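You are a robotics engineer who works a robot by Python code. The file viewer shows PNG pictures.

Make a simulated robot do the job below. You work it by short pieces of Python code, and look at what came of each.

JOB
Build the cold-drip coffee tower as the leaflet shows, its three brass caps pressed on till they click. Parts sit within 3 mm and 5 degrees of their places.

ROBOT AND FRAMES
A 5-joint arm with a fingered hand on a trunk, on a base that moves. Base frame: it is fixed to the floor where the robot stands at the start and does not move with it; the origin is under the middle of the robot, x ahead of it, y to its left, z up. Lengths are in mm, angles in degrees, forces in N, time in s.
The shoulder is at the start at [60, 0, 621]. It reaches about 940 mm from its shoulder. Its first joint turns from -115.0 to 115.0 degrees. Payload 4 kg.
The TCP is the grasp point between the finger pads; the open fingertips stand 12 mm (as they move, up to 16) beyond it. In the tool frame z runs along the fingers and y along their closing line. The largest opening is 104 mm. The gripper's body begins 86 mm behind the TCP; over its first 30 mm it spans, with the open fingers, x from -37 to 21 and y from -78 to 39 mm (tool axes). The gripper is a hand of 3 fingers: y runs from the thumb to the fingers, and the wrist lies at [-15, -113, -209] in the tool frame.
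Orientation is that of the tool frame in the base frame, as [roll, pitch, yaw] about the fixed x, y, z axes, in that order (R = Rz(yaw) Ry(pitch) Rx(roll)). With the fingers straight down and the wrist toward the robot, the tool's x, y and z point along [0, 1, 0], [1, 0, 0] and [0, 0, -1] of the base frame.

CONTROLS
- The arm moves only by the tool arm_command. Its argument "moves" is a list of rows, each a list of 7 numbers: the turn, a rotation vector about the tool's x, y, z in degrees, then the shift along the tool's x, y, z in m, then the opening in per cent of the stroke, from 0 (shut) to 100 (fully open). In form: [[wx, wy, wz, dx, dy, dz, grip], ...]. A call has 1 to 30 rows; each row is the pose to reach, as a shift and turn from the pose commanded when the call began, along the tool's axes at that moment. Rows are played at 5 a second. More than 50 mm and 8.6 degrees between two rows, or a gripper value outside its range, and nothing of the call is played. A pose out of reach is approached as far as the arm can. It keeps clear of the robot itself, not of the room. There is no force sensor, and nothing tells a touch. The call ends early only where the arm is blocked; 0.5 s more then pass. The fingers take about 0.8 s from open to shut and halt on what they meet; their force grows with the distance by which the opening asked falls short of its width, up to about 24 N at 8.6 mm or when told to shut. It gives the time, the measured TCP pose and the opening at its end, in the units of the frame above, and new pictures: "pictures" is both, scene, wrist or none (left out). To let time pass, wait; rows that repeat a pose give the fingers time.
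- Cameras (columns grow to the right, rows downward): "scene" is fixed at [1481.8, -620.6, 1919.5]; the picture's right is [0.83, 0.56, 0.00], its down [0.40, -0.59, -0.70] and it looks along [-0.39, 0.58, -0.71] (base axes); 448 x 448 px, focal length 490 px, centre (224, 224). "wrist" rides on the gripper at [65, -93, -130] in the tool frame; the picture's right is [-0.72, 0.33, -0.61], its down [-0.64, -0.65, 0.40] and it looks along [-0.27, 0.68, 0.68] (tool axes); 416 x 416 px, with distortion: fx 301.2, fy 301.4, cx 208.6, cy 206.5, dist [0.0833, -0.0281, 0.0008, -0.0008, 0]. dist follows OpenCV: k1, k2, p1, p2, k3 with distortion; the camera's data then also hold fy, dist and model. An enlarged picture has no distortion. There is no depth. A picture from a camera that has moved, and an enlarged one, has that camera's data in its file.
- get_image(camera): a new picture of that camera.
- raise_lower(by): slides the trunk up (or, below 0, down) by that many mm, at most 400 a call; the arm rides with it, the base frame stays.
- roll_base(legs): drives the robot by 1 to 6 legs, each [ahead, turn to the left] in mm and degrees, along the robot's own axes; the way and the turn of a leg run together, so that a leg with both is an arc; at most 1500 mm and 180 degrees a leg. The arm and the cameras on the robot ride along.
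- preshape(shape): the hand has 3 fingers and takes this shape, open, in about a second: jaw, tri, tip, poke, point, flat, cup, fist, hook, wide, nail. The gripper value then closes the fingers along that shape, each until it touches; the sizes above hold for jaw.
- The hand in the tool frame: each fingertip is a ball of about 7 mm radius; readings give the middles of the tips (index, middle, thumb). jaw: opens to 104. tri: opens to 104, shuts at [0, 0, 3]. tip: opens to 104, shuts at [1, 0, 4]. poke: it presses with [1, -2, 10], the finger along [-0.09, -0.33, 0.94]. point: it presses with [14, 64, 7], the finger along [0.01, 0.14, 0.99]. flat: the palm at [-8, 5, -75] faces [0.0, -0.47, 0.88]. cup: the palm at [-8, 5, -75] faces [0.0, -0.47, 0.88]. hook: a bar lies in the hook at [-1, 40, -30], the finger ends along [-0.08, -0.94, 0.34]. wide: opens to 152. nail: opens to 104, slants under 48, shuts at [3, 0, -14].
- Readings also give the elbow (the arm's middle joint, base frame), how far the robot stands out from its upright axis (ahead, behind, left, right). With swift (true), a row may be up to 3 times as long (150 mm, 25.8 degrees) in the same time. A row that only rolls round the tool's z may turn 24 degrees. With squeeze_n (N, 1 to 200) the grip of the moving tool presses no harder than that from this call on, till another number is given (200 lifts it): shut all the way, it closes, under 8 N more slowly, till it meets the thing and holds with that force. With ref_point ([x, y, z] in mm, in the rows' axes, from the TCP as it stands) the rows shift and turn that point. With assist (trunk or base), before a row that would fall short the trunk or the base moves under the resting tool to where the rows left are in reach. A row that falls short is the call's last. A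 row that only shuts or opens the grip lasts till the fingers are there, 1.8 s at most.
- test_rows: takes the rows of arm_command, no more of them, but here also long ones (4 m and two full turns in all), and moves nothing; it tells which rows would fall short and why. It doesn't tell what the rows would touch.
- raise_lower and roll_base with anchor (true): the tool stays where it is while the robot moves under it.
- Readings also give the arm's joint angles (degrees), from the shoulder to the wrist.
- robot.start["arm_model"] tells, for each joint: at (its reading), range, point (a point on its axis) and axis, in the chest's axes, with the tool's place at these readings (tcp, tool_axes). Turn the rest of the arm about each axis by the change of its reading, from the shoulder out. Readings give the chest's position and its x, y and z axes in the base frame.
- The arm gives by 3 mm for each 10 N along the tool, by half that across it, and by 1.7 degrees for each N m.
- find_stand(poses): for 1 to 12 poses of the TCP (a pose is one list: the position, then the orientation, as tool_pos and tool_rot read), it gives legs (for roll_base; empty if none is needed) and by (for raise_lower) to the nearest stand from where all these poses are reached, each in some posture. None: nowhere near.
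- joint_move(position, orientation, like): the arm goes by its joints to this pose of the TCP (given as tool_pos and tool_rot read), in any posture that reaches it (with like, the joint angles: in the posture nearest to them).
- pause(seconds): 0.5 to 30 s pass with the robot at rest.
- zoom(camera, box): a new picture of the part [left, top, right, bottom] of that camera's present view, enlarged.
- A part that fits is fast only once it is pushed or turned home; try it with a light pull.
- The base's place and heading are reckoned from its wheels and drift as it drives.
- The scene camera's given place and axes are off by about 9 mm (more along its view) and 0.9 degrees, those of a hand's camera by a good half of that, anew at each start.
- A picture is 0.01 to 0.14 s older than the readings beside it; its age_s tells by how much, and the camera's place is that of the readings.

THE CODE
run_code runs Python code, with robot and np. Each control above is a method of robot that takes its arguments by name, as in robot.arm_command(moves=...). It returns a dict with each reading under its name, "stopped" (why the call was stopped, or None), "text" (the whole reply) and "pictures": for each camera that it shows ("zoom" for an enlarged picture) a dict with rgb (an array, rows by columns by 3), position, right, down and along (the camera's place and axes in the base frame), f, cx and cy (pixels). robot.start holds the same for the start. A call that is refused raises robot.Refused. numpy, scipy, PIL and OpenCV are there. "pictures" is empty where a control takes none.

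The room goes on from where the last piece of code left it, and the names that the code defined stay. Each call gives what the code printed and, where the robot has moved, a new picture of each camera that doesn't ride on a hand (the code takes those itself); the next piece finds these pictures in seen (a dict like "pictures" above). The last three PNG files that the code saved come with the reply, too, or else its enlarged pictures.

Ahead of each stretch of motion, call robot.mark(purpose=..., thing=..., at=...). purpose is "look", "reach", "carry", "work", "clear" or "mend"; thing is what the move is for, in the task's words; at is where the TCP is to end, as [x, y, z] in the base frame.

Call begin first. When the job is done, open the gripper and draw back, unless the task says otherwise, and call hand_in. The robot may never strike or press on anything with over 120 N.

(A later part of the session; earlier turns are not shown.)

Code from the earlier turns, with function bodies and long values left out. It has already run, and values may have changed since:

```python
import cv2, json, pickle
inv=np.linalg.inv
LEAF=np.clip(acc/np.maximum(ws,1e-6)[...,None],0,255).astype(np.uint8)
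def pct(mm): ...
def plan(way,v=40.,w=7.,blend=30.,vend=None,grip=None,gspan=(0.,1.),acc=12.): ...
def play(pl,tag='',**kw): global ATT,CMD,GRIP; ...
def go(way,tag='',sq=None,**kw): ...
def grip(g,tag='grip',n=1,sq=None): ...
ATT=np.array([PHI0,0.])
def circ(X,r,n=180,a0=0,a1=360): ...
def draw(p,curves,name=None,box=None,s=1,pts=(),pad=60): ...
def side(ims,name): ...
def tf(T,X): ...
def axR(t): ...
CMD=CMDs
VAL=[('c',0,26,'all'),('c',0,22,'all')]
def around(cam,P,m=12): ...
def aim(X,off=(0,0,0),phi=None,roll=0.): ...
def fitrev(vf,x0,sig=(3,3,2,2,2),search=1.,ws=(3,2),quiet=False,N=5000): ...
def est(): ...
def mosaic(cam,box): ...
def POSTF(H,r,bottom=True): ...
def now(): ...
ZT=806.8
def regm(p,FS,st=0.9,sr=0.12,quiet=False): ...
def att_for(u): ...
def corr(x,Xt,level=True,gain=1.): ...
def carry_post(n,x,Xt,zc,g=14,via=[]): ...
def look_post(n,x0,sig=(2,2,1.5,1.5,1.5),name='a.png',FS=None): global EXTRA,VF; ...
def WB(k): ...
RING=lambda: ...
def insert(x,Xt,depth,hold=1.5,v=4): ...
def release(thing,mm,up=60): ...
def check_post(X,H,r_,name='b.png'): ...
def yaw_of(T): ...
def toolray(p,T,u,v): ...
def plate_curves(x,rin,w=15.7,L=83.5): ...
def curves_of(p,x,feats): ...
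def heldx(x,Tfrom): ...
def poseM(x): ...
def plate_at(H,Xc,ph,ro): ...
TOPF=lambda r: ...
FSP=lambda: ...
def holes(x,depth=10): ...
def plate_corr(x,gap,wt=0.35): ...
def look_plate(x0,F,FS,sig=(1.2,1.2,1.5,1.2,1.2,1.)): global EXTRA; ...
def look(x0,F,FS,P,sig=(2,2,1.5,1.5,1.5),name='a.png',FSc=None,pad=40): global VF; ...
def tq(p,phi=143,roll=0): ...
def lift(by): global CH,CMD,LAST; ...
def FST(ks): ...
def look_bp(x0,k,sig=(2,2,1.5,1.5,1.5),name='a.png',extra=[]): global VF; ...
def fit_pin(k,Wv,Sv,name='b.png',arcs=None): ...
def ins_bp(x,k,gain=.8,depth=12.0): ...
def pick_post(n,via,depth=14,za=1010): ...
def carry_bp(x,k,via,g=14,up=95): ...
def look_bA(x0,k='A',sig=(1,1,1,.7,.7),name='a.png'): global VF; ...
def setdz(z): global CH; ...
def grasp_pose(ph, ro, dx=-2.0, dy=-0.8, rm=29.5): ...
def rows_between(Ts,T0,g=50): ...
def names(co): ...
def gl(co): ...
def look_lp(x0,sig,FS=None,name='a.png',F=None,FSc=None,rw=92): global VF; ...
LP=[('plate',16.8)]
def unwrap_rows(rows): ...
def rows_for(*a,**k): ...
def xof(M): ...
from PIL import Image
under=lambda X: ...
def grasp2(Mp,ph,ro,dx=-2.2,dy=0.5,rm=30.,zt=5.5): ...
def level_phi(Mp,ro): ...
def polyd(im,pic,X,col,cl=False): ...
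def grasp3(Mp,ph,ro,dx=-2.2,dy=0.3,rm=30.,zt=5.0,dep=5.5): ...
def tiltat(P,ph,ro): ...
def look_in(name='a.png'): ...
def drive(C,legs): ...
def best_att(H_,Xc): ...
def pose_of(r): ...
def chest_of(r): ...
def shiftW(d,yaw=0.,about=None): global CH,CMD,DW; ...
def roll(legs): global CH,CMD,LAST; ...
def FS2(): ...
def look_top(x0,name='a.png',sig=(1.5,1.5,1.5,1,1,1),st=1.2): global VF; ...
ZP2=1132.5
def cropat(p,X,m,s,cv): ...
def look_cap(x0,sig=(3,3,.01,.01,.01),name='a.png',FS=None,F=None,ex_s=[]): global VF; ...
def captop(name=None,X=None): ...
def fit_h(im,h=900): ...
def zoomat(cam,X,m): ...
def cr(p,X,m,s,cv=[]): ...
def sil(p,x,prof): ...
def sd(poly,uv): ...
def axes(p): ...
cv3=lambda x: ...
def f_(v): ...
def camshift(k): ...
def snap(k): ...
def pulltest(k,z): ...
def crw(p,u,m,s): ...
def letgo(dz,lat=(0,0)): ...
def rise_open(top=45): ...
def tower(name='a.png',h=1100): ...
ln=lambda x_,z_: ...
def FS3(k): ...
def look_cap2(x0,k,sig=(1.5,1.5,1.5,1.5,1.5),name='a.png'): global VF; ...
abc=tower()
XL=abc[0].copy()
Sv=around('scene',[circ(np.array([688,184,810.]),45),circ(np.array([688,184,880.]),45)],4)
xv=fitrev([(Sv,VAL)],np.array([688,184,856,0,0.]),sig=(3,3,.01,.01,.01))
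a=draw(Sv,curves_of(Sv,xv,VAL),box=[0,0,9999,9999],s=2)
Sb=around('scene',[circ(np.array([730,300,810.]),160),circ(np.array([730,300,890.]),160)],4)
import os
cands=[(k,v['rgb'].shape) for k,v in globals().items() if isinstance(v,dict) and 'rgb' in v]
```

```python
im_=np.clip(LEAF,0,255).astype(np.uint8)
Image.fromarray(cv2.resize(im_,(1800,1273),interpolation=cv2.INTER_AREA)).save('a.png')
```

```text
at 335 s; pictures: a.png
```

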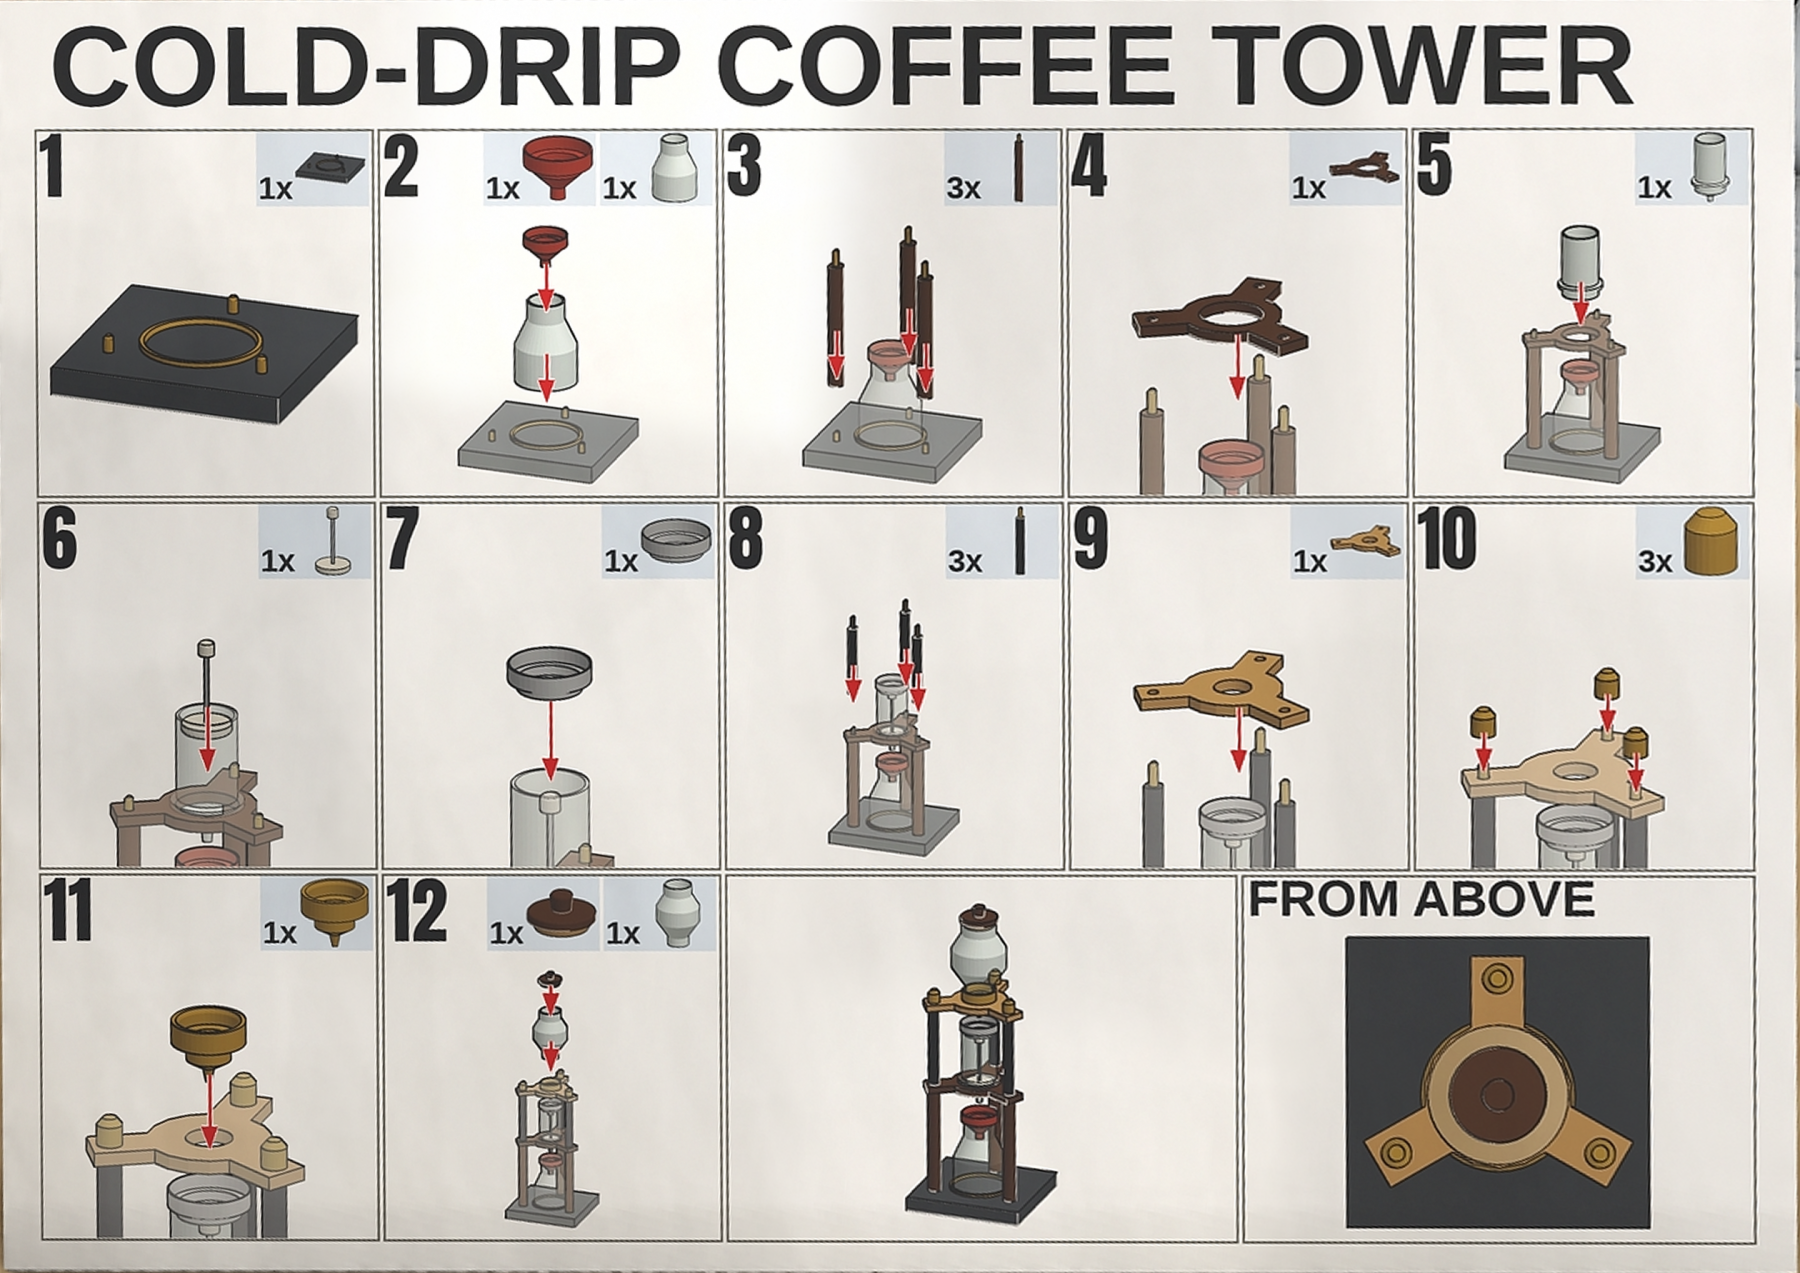

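```python
k_=2520/1800
def lc(b,s): 
    c=im_[int(b[1]*k_):int(b[3]*k_),int(b[0]*k_):int(b[2]*k_)];return cv2.resize(c,None,fx=s,fy=s,interpolation=cv2.INTER_CUBIC)
side([fit_h(lc((160,995,260,1095),4),600),fit_h(lc((290,875,378,955),4),600),fit_h(lc((515,875,720,955),4),250)],'a.png')
# valve: fit with height, from the scene + older wrist picture
VAL=[('c',0,26,'all'),('c',0,22.3,'all')]
for hb in (18,20,22):
    F_=VAL+[('c',-hb,26,(-70,70)),('s',-hb+2,-2,26)]
    x_=fitrev([(Sv,F_)],xv,sig=(1,1,.01,.01,.01))
for rs in (20,21,22,23):
    x_=fitrev([(Sv,[('c',0,rs,(-75,75)),('s',3,18,rs)])],np.r_[xv[:2],ZT,0,0],sig=(2,2,.01,.01,.01))
F_=VAL+[('c',-20,26,(-70,70)),('s',-18,-2,26)]
a=draw(Sv,curves_of(Sv,xv,F_)+curves_of(Sv,np.r_[xv[:2],ZT,0,0],[('c',0,21,(-75,75)),('s',3,18,21)])+[circ(xv[:3]-[0,0,15],22.3,60),circ(xv[:3]-[0,0,15],13,40)],box=[60,140,330,340],s=5)
Image.fromarray(a).save('b.png')
```

```text
fit [688.81 186.62 856.     0.     0.  ] ['223/304']
fit [688.81 186.63 856.     0.     0.  ] ['231/306']
fit [688.82 186.62 856.     0.     0.  ] ['230/310']
fit [689.88 185.8  806.8   -0.    -0.  ] ['39/70']
fit [689.22 186.64 806.8    0.    -0.  ] ['43/70']
fit [689.29 187.78 806.8    0.    -0.  ] ['51/70']
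fit [689.04 188.83 806.8   -0.    -0.  ] ['39/70']
at 335 s; pictures: a.png, b.png
```

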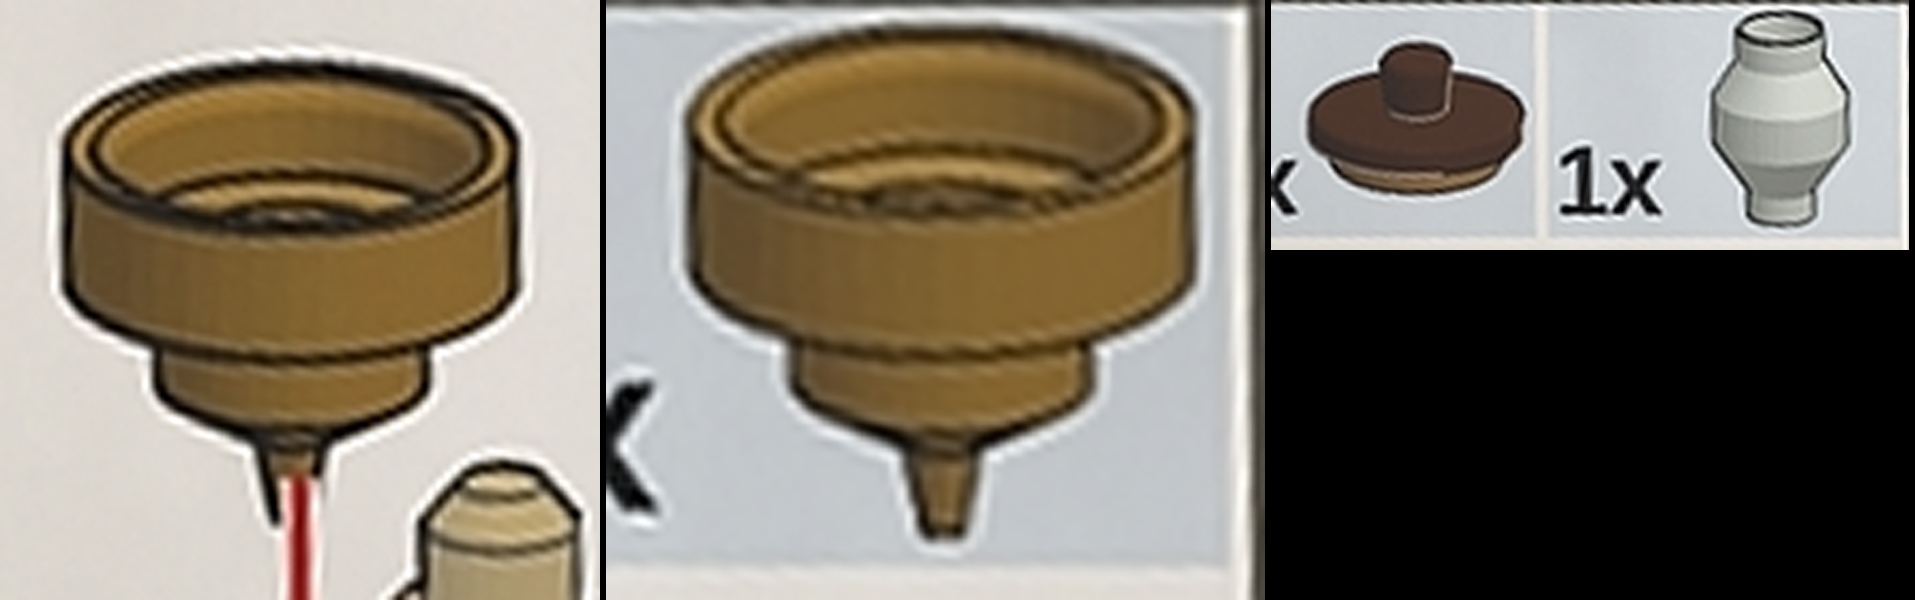

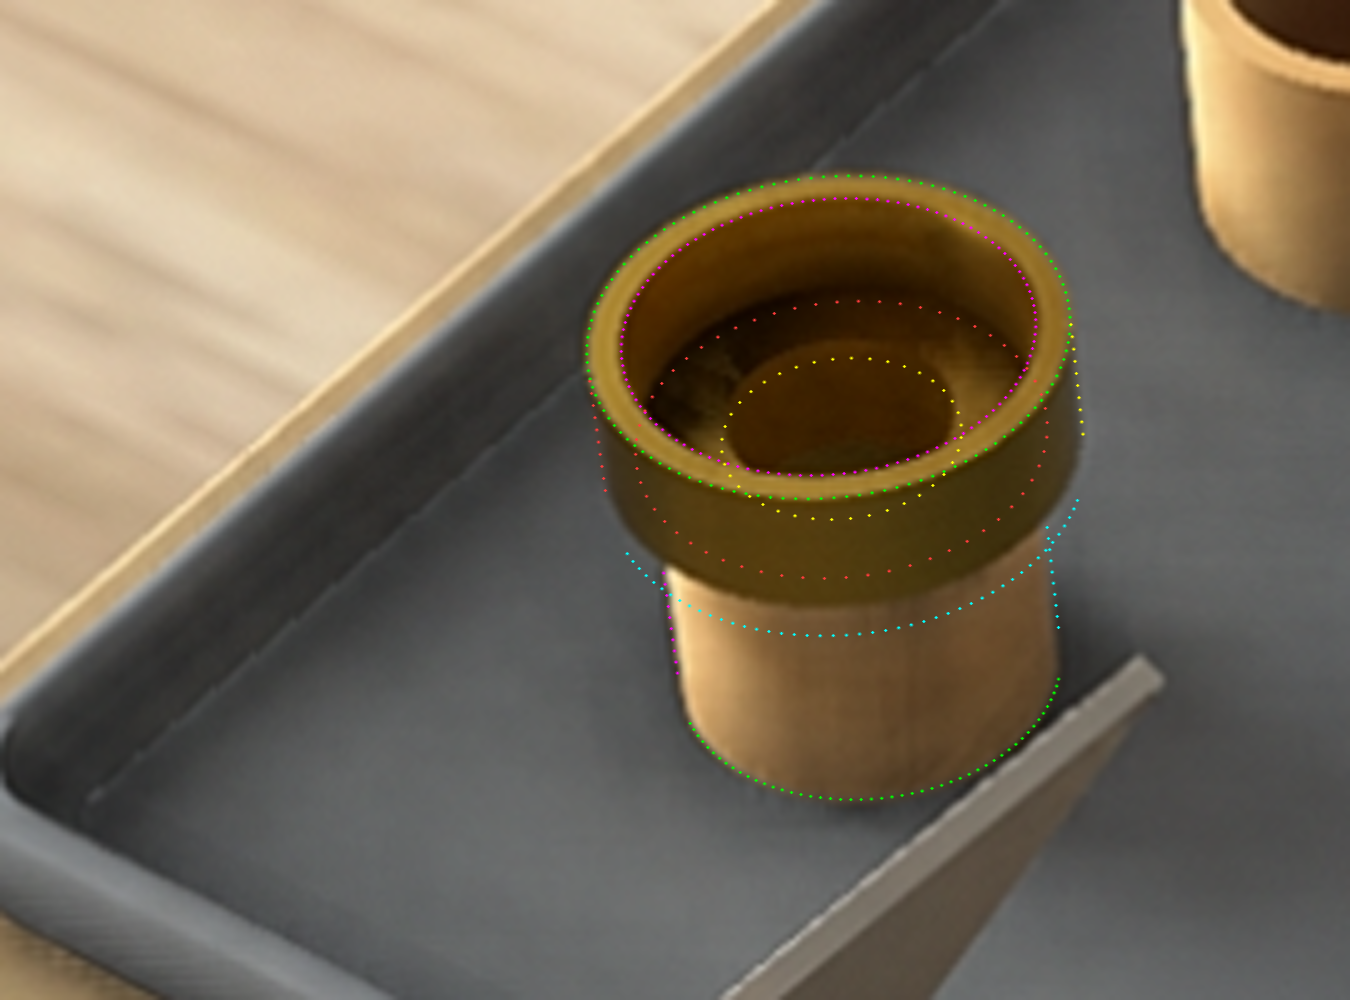

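```python
VAL=[('c',0,26,'all'),('c',0,22.3,'all'),('c',-16,26,(-65,65)),('s',-14,-2,26)]
XV=np.array([689.0,186.6,856.,0,0])
Pg=aim(XV[:3],off=(-2,-2,-0.5));print(Pg,tq(Pg))
way=[(np.array([1110,85,1192.]),143,0),(np.array([860,190,1090.]),143,0),(Pg+[6,2,105],143,0),(Pg+[0,0,42],143,0)]
pl=plan(way,v=48,blend=60,grip=pct(78),gspan=(0.1,0.8))
print(len(pl[0]));print(robot.test_rows(moves=rows_for(pl[0],pl[1]))['text'][:400])
robot.mark(purpose='reach',thing='brass valve',at=list(Pg))
play(pl,'to valve')
Wr=around('wrist',[circ(XV[:3],34),circ(XV[:3]-[0,0,50],30)],10);Sv=around('scene',[circ(XV[:3]-[0,0,50],45),circ(XV[:3]+[0,0,70],45)],4)
xw=fitrev([(Wr,VAL)],XV,sig=(3,3,.01,.01,.01));xw2=fitrev([(Wr,VAL)],XV,sig=(3,3,3,.01,.01));xs=fitrev([(Sv,VAL)],XV,sig=(1,1,.01,.01,.01));xb=fitrev([(Wr,VAL),(Sv,VAL)],XV,sig=(3,3,3,.01,.01))
side([fit_h(draw(Wr,curves_of(Wr,xw,VAL),pad=200),850),fit_h(draw(Sv,curves_of(Sv,xs,VAL),box=[0,0,9999,9999],s=2),850)],'a.png')
```

```text
[687.22 183.96 854.63] (array([-10.,  81.,  26.,  36.,   0.]), np.float64(0.0))
17
every row is in reach
fingertips at the last pose, as now bent (base frame): [[669.0, 168.0, 891.0], [662.0, 183.0, 891.0], [712.0, 191.0, 892.0]]
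to valve t 338.9 cmd [687.22 183.96 896.63] err [ 4.51  0.76 -1.93] rerr [ 0.08 -0.19  0.19] gap 77.3 q [-9.8 76.  28.8 38.4  0. ] chest [1493.2, 495.5, 1112.5] 
fit [690.04 186.24 856.     0.     0.  ] ['171/299']
fit [689.46 186.34 854.72   0.    -0.  ] ['191/299']
fit [688.78 186.71 856.     0.     0.  ] ['263/299']
fit [690.28 186.09 856.56  -0.    -0.  ] ['167/299', '84/299']
at 339 s; pictures: scene, a.png
```

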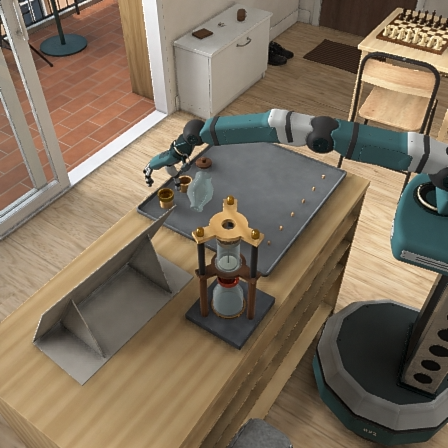

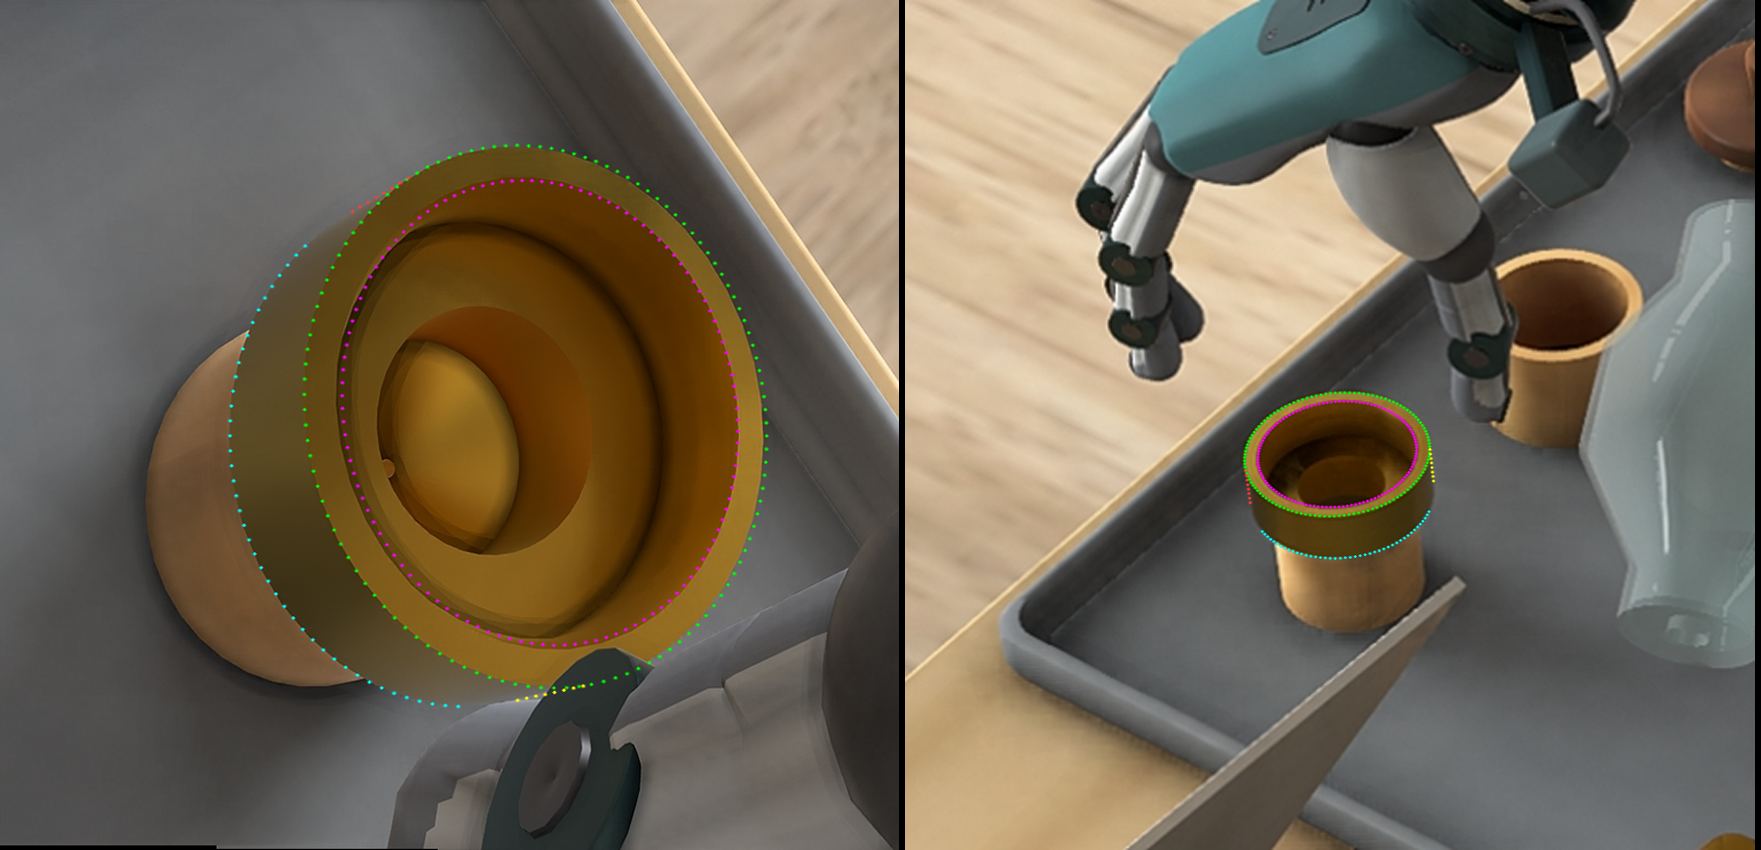

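```python
VAL=[('c',0,26,'all'),('c',0,22.5,'all'),('c',-16,26,(-65,65)),('s',-14,-2,26)]
xw=fitrev([(Wr,VAL)],XV,sig=(3,3,2,.01,.01));print('in tool',tf(inv(now()),xw[:3]))
Xv=np.r_[xw[:2]+0.0,855.6]
d=Xv-tf(now(),(-2,-2,-0.8));print(d,CMD[:3,3]+d,Pg)
Pg2=CMD[:3,3]+d
robot.mark(purpose='reach',thing='brass valve',at=list(Pg2))
go([(np.r_[Pg2[:2],Pg2[2]+22],143,0),(Pg2,143,0)],'down',v=14,vend=4,acc=5,blend=5,grip=pct(68))
print('rim in tool',tf(inv(now()),Xv))
Wr=around('wrist',[circ(XV[:3],44),circ(XV[:3]-[0,0,30],30)],10);Sv=around('scene',[circ(XV[:3]-[0,0,50],45),circ(XV[:3]+[0,0,70],45)],4)
xw=fitrev([(Wr,VAL)],np.r_[Xv,0,0],sig=(2,2,2,.01,.01));print('in tool',tf(inv(now()),xw[:3]))
side([fit_h(draw(Wr,curves_of(Wr,xw,VAL),pad=200),850),fit_h(draw(Sv,curves_of(Sv,xs,VAL),box=[0,0,9999,9999],s=2),850)],'a.png')
```

```text
fit [689.59 186.3  855.04   0.    -0.  ] ['215/299']
in tool [-3.24  0.48 39.69]
[ -2.57   0.22 -39.94] [684.65 184.18 856.69] [687.22 183.96 854.63]
down t 340.2 cmd [684.65 184.18 856.69] err [ 3.58  0.72 -2.19] rerr [ 0.08 -0.19  0.27] gap 69.0 q [-9.7 82.7 22.2 38.3  0. ] chest [1492.9, 495.4, 1112.5] 
rim in tool [-1.72 -2.85 -1.17]
fit [689.65 187.04 855.51   0.    -0.  ] ['155/299']
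in tool [-2.39 -3.16 -1.09]
at 340 s; pictures: scene, a.png
```

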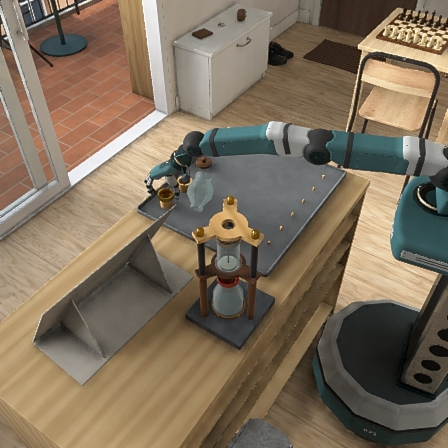

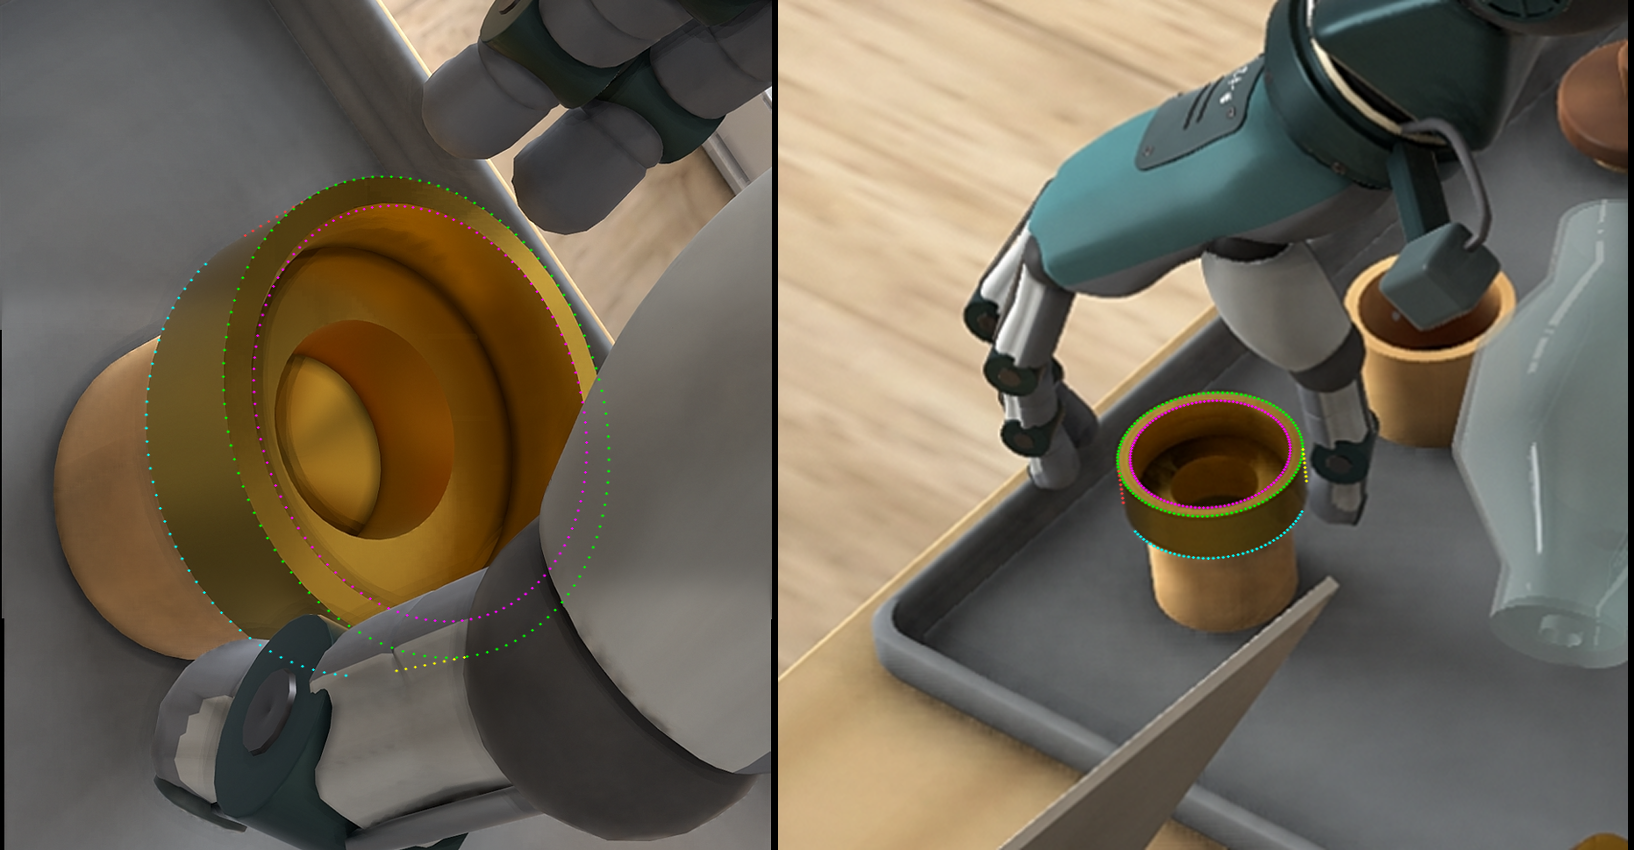

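```python
robot.mark(purpose='reach',thing='brass valve',at=list(CMD[:3,3]))
grip(0,'close',sq=14);print(LAST['fingertips'])
Wr=around('wrist',[circ(XV[:3],44),circ(XV[:3]-[0,0,30],30)],10);Sv=around('scene',[circ(XV[:3]-[0,0,50],45),circ(XV[:3]+[0,0,70],45)],4)
xg=fitrev([(Wr,VAL)],xw,sig=(2,2,1,2,2));print('in tool',tf(inv(now()),xg[:3]));Tg=now()
xs=fitrev([(Sv,VAL)],xs,sig=(2,2,.01,2,2))
side([fit_h(draw(Wr,curves_of(Wr,xg,VAL),pad=200),850),fit_h(draw(Sv,curves_of(Sv,xs,VAL),box=[0,0,9999,9999],s=2),850)],'a.png')
```

```text
close t 341.9 cmd [684.65 184.18 856.69] err [ 3.78  0.62 -2.29] rerr [ 0.08 -0.19  0.27] gap 44.1 q [-9.7 82.7 22.2 38.3 -0.1] chest [1493.0, 495.4, 1112.5] 
tips [[6.2, 24.5, 3.7], [-10.7, 25.3, 4.4], [-0.1, -35.0, 2.9]]
[[6.2, 24.5, 3.7], [-10.7, 25.3, 4.4], [-0.1, -35.0, 2.9]]
fit [690.29 187.53 855.13   0.16  -0.03] ['157/299']
in tool [-2.66 -3.85 -0.76]
fit [689.78 187.19 856.     0.05   0.27] ['266/299']
at 342 s; pictures: scene, a.png
```

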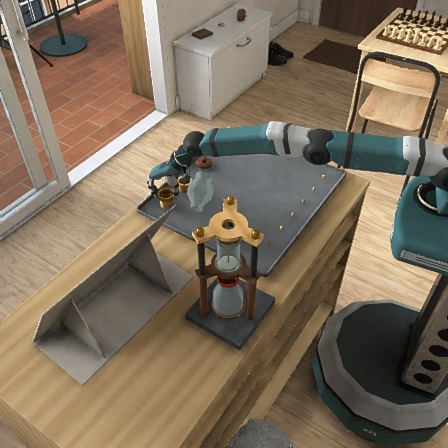

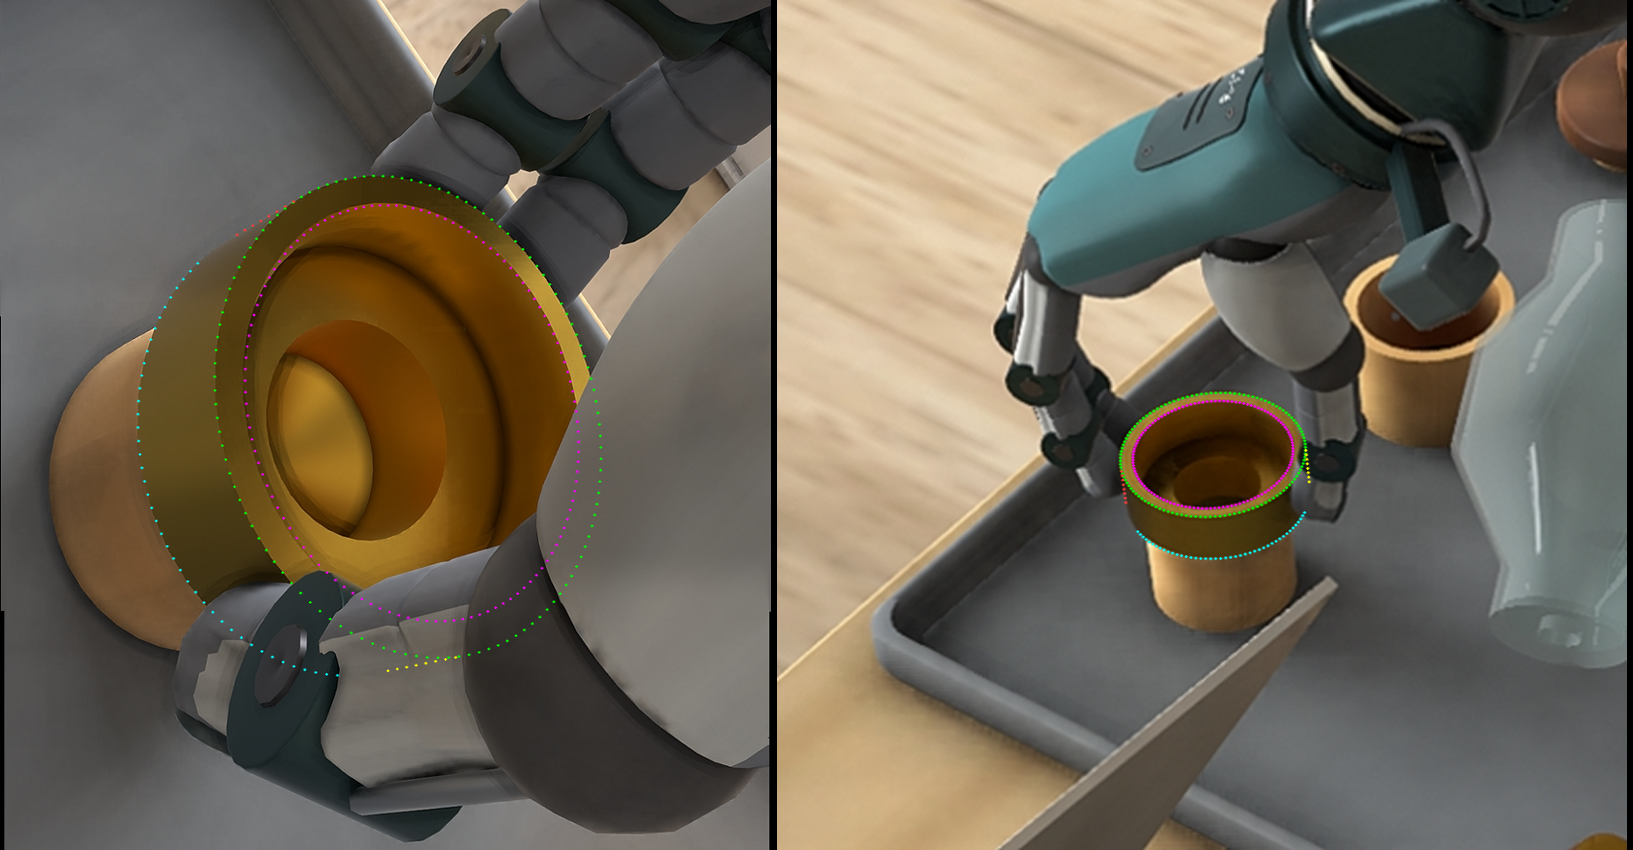

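```python
robot.mark(purpose='carry',thing='brass valve',at=[1094,-28,1148])
P1=CMD[:3,3].copy()
go([(P1+[0,0,20],143,0),(P1+[0,0,55],143,0)],'lift',v=12,acc=4,vend=8,blend=2);print(LAST['fingertips'])
xh=heldx(xg,Tg)
Wr=around('wrist',[circ(xh[:3],44),circ(xh[:3]-[0,0,50],20)],10);Sv=around('scene',[circ(xh[:3]-[0,0,100],45),circ(xh[:3]+[0,0,50],45)],4)
xh=fitrev([(Wr,VAL),(Sv,VAL)],xh,sig=(1.5,1.5,1.5,2,2));print('in tool',tf(inv(now()),xh[:3]));Th=now()
VPROF=[(0,26),(-16,26),(-16,15.5),(-28.5,15.5),(-36,4),(-46,2.2)]
exv=lambda x:[x[:3]+circ([0,0,h],r_,30)@axR(x[3:5]).T for h,r_ in VPROF[3:]]
side([fit_h(draw(Wr,curves_of(Wr,xh,VAL)+exv(xh),pad=200),850),fit_h(draw(Sv,curves_of(Sv,xh,VAL)+exv(xh),box=[0,0,9999,9999],s=2),850)],'a.png')
```

```text
lift t 343.8 cmd [684.65 184.18 911.69] err [ 5.08 -0.07 -1.69] rerr [ 0.18 -0.15  0.17] gap 41.2 q [-9.7 75.9 26.3 40.9 -0.1] chest [1492.9, 495.4, 1112.5] 
[[6.2, 24.5, 3.7], [-11.4, 24.2, 4.8], [-0.1, -35.0, 2.9]]
fit [692.06 187.4  912.5   -0.05  -0.04] ['142/299', '205/299']
in tool [-2.4  -4.63 -1.64]
at 344 s; pictures: scene, a.png
```

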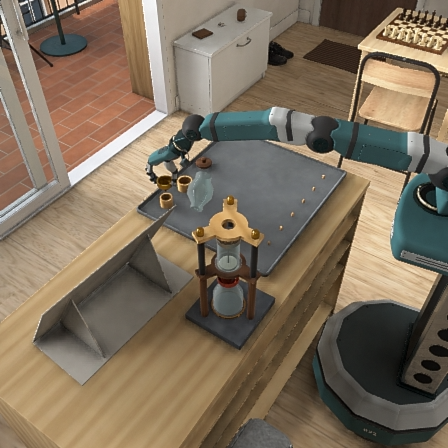

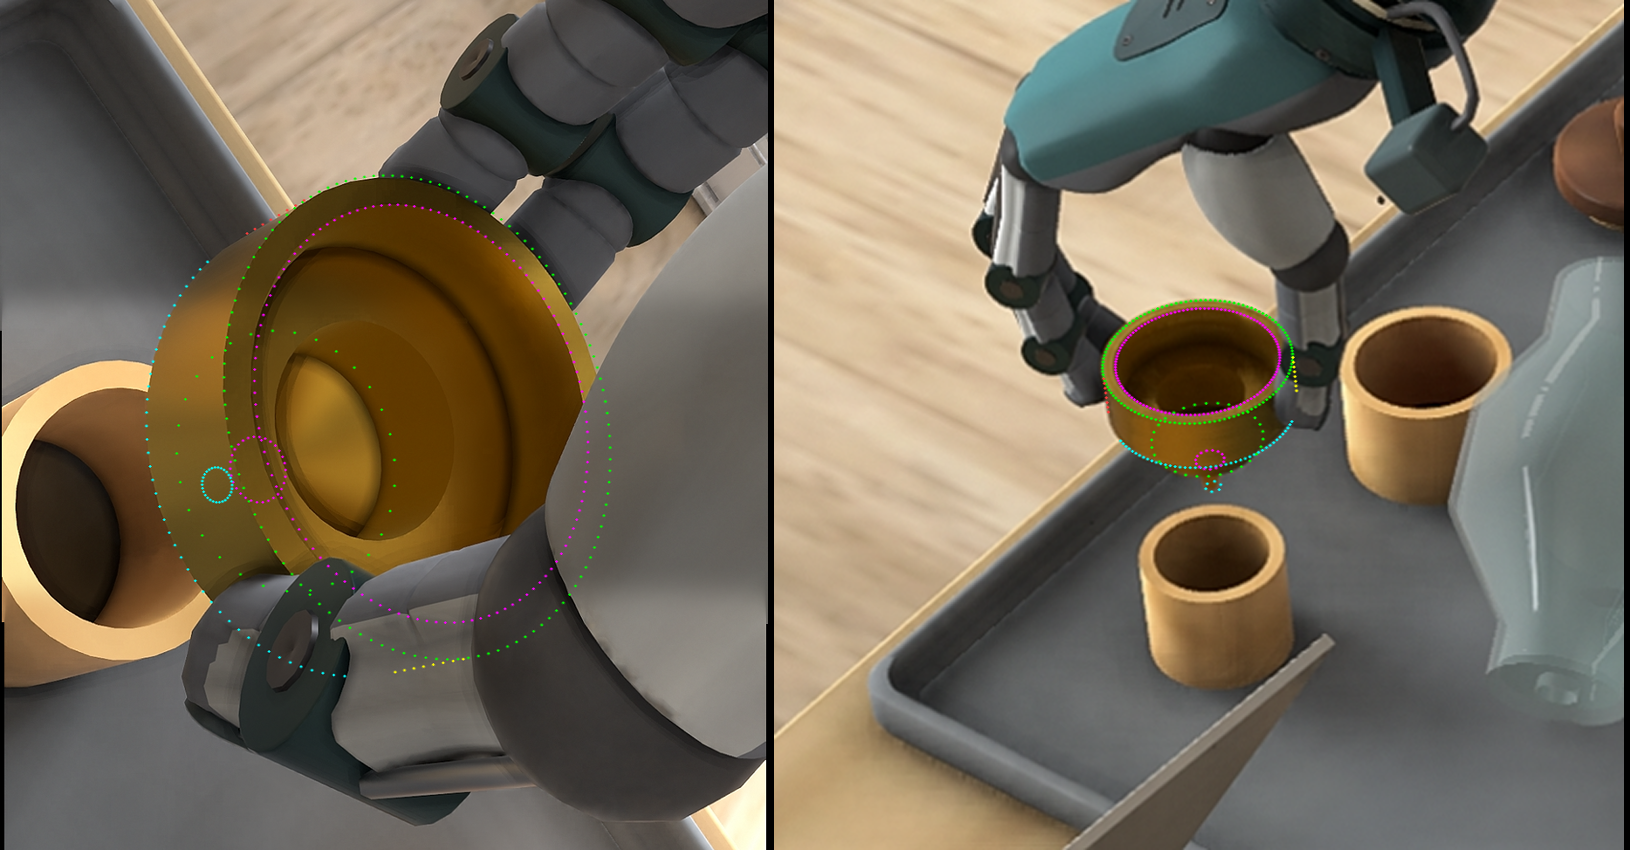

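```python
hv=tf(inv(now()),xh[:3])
Ph=aim(np.r_[XL[:2],1168.5],off=hv);print(Ph,tq(Ph))
P1=CMD[:3,3].copy()
way=[(P1+[25,0,80],143,0),(np.array([930,140,1195.]),143,0),(np.r_[Ph[:2]+[-22,20],1224],143,0),(np.r_[Ph[:2],1208],143,0),(Ph,143,0)]
pl=plan(way,v=40,blend=35,vend=5,acc=8)
print(len(pl[0]));print(np.round([T_[:3,3] for T_ in pl[0]][-12:],0));print(robot.test_rows(moves=rows_for(pl[0],pl[1]))['text'][:200])
```

```text
[1092.92  -34.36 1166.37] (array([-44.,  21.,  82.,  40.,   0.]), np.float64(0.0))
21
[[ 876.  151. 1145.]
 [ 904.  145. 1171.]
 [ 934.  132. 1193.]
 [ 961.  106. 1201.]
 [ 987.   78. 1207.]
 [1013.   49. 1212.]
 [1039.   21. 1217.]
 [1064.   -7. 1221.]
 [1085.  -27. 1213.]
 [1092.  -34. 1191.]
 [1093.  -34. 1175.]
 [1093.  -34. 1166.]]
every row is in reach
fingertips at the last pose, as now bent (base frame): [[1086.0, -60.0, 1162.0], [1072.0, -50.0, 1162.0], [1115.0, -7.0, 1163.0]]
at 344 s; pictures: scene
```

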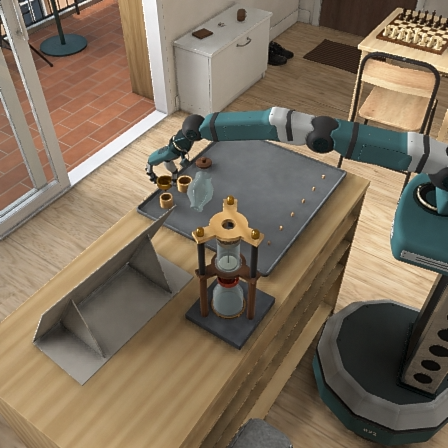

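```python
robot.mark(purpose='carry',thing='brass valve',at=list(Ph-[0,0,19]))
play(pl,'carry');print(LAST['fingertips'])
xh=heldx(xh,Th)
FSV=[(XL,LP)]
PV=lambda x:[circ(x[:3],40),circ(XL[:3],86)]
xh=look(xh,VAL,FSV,PV(xh),sig=(2,2,1.5,2,2));Th=now()
print('rim over plate',xh[2]-ZP2,'off',xh[:2]-XL[:2],'tilt',xh[3:5])
```

```text
carry t 348.5 cmd [1092.92  -34.36 1166.37] err [ 5.05  1.78 -1.27] rerr [-0.1  -0.16 -0.07] gap 40.4 q [-44.2  20.4  82.6  40.    0.3] chest [1493.0, 495.3, 1112.5] 
[[6.5, 23.5, 3.8], [-11.4, 24.2, 4.8], [-0.9, -34.2, 3.3]]
  regm [ 0.09  0.07 -0.06  0.96 -1.43 -0.44] 108/236
fit [1096.42  -28.64 1167.2    -0.75   -0.08] ['100/299', '189/299']
in tool [-2.63 -2.87 -2.22]
rim over plate 34.69811364490147 off [ 1.94 -0.45] tilt [-0.75 -0.08]
at 348 s; pictures: scene, a.png
```

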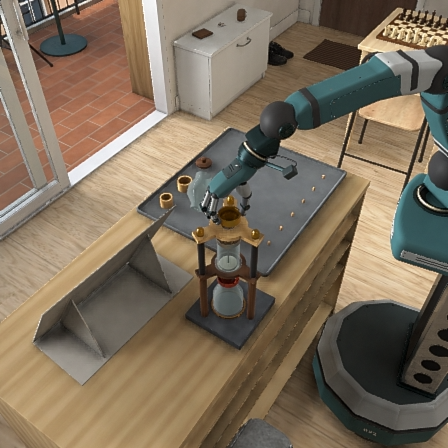

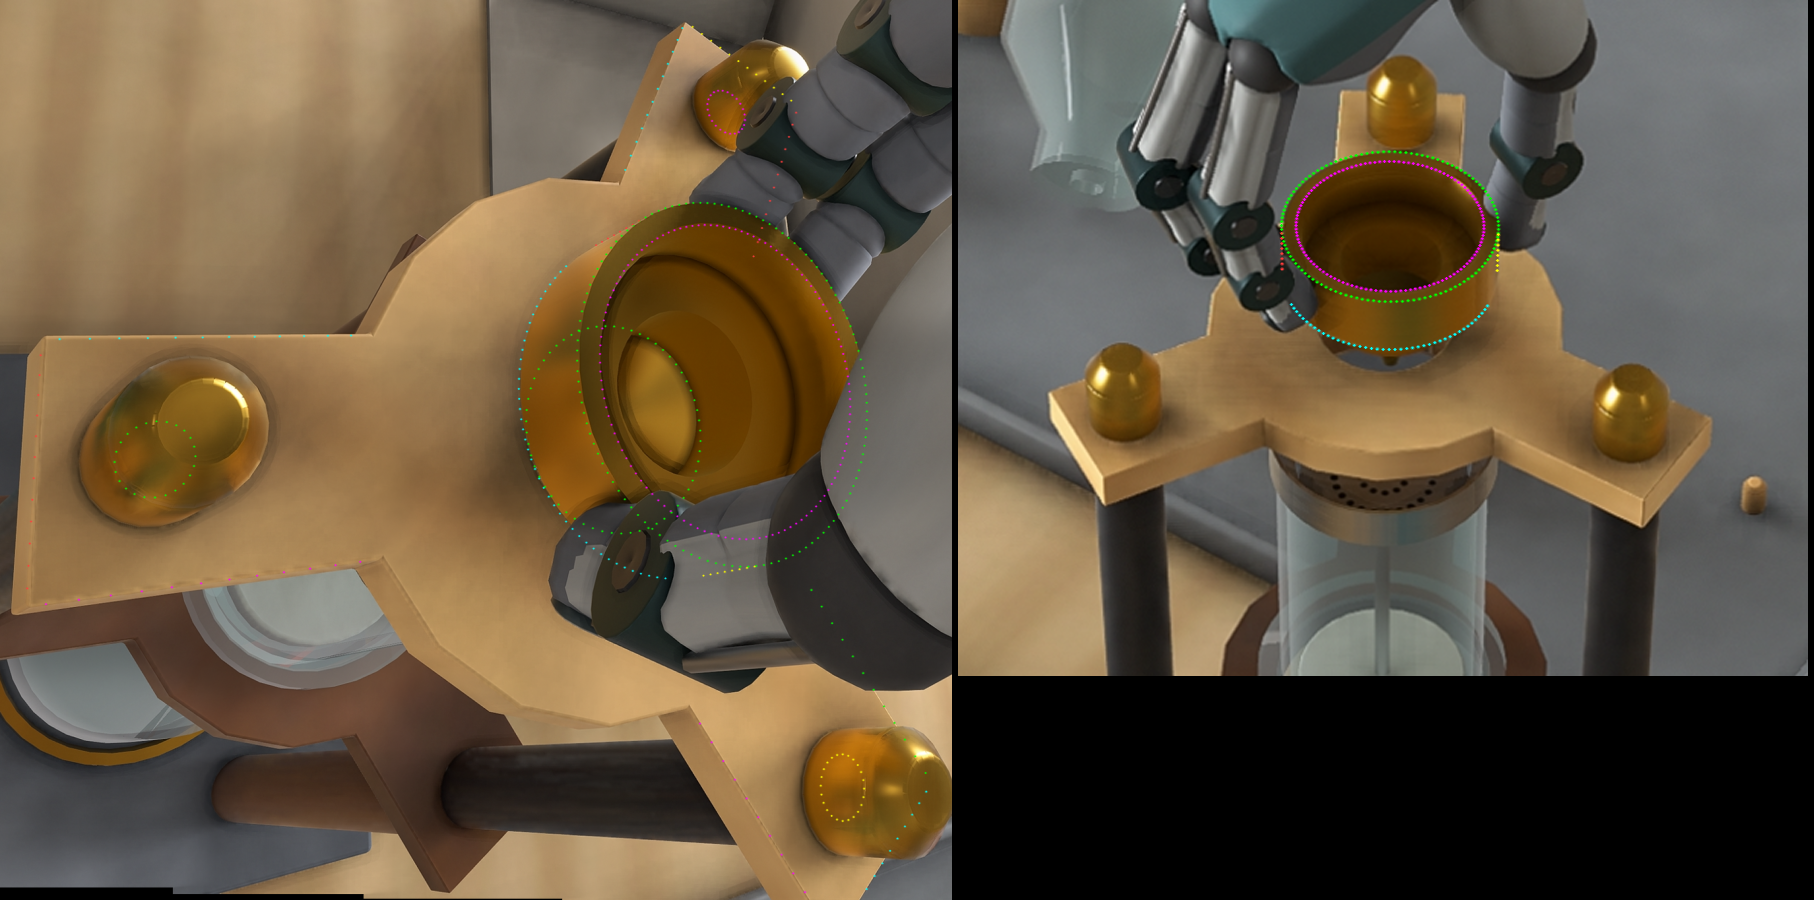

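```python
P1=CMD[:3,3].copy();d=np.array([-1.9,0.75,0])
robot.mark(purpose='carry',thing='brass valve',at=list(P1+d-[0,0,16.6]))
go([(P1+d-[0,0,3.5],143,0),(P1+d-[0,0,16.6],143,0)],'insert',v=4,blend=.5,vend=2.5,acc=2.5);print(LAST['fingertips'])
xh=heldx(xh,Th)
xh=look(xh,VAL,FSV,PV(xh),sig=(1.5,1.5,1.5,2,2));Th=now()
print('rim over plate',xh[2]-ZP2,'off',xh[:2]-XL[:2],'tilt',xh[3:5])
print(fitrev([(VF[1],LP)],XL,sig=(1.2,1.2,.01,.2,.2,.8))-XL)
```

```text
insert t 349.9 cmd [1091.02  -33.61 1149.77] err [ 5.25  1.23 -0.67] rerr [-0.04 -0.08  0.11] gap 40.4 q [-44.1  21.1  84.2  37.7   0.2] chest [1493.0, 495.3, 1112.5] 
[[6.5, 23.5, 3.8], [-11.4, 24.2, 4.8], [-0.9, -34.2, 3.3]]
  regm [ 0.14  0.05 -0.01  0.73 -0.86 -0.65] 87/235
fit [1094.42  -28.76 1150.62   -0.77   -0.26] ['158/299', '236/299']
in tool [-2.91 -2.94 -1.65]
rim over plate 18.1173783298982 off [-0.06 -0.57] tilt [-0.77 -0.26]
fit [1094.62  -27.91 1132.5    -0.15    0.04 -117.46] ['77/240']
[ 0.14  0.28 -0.   -0.15  0.04 -0.18]
at 350 s; pictures: scene, a.png
```

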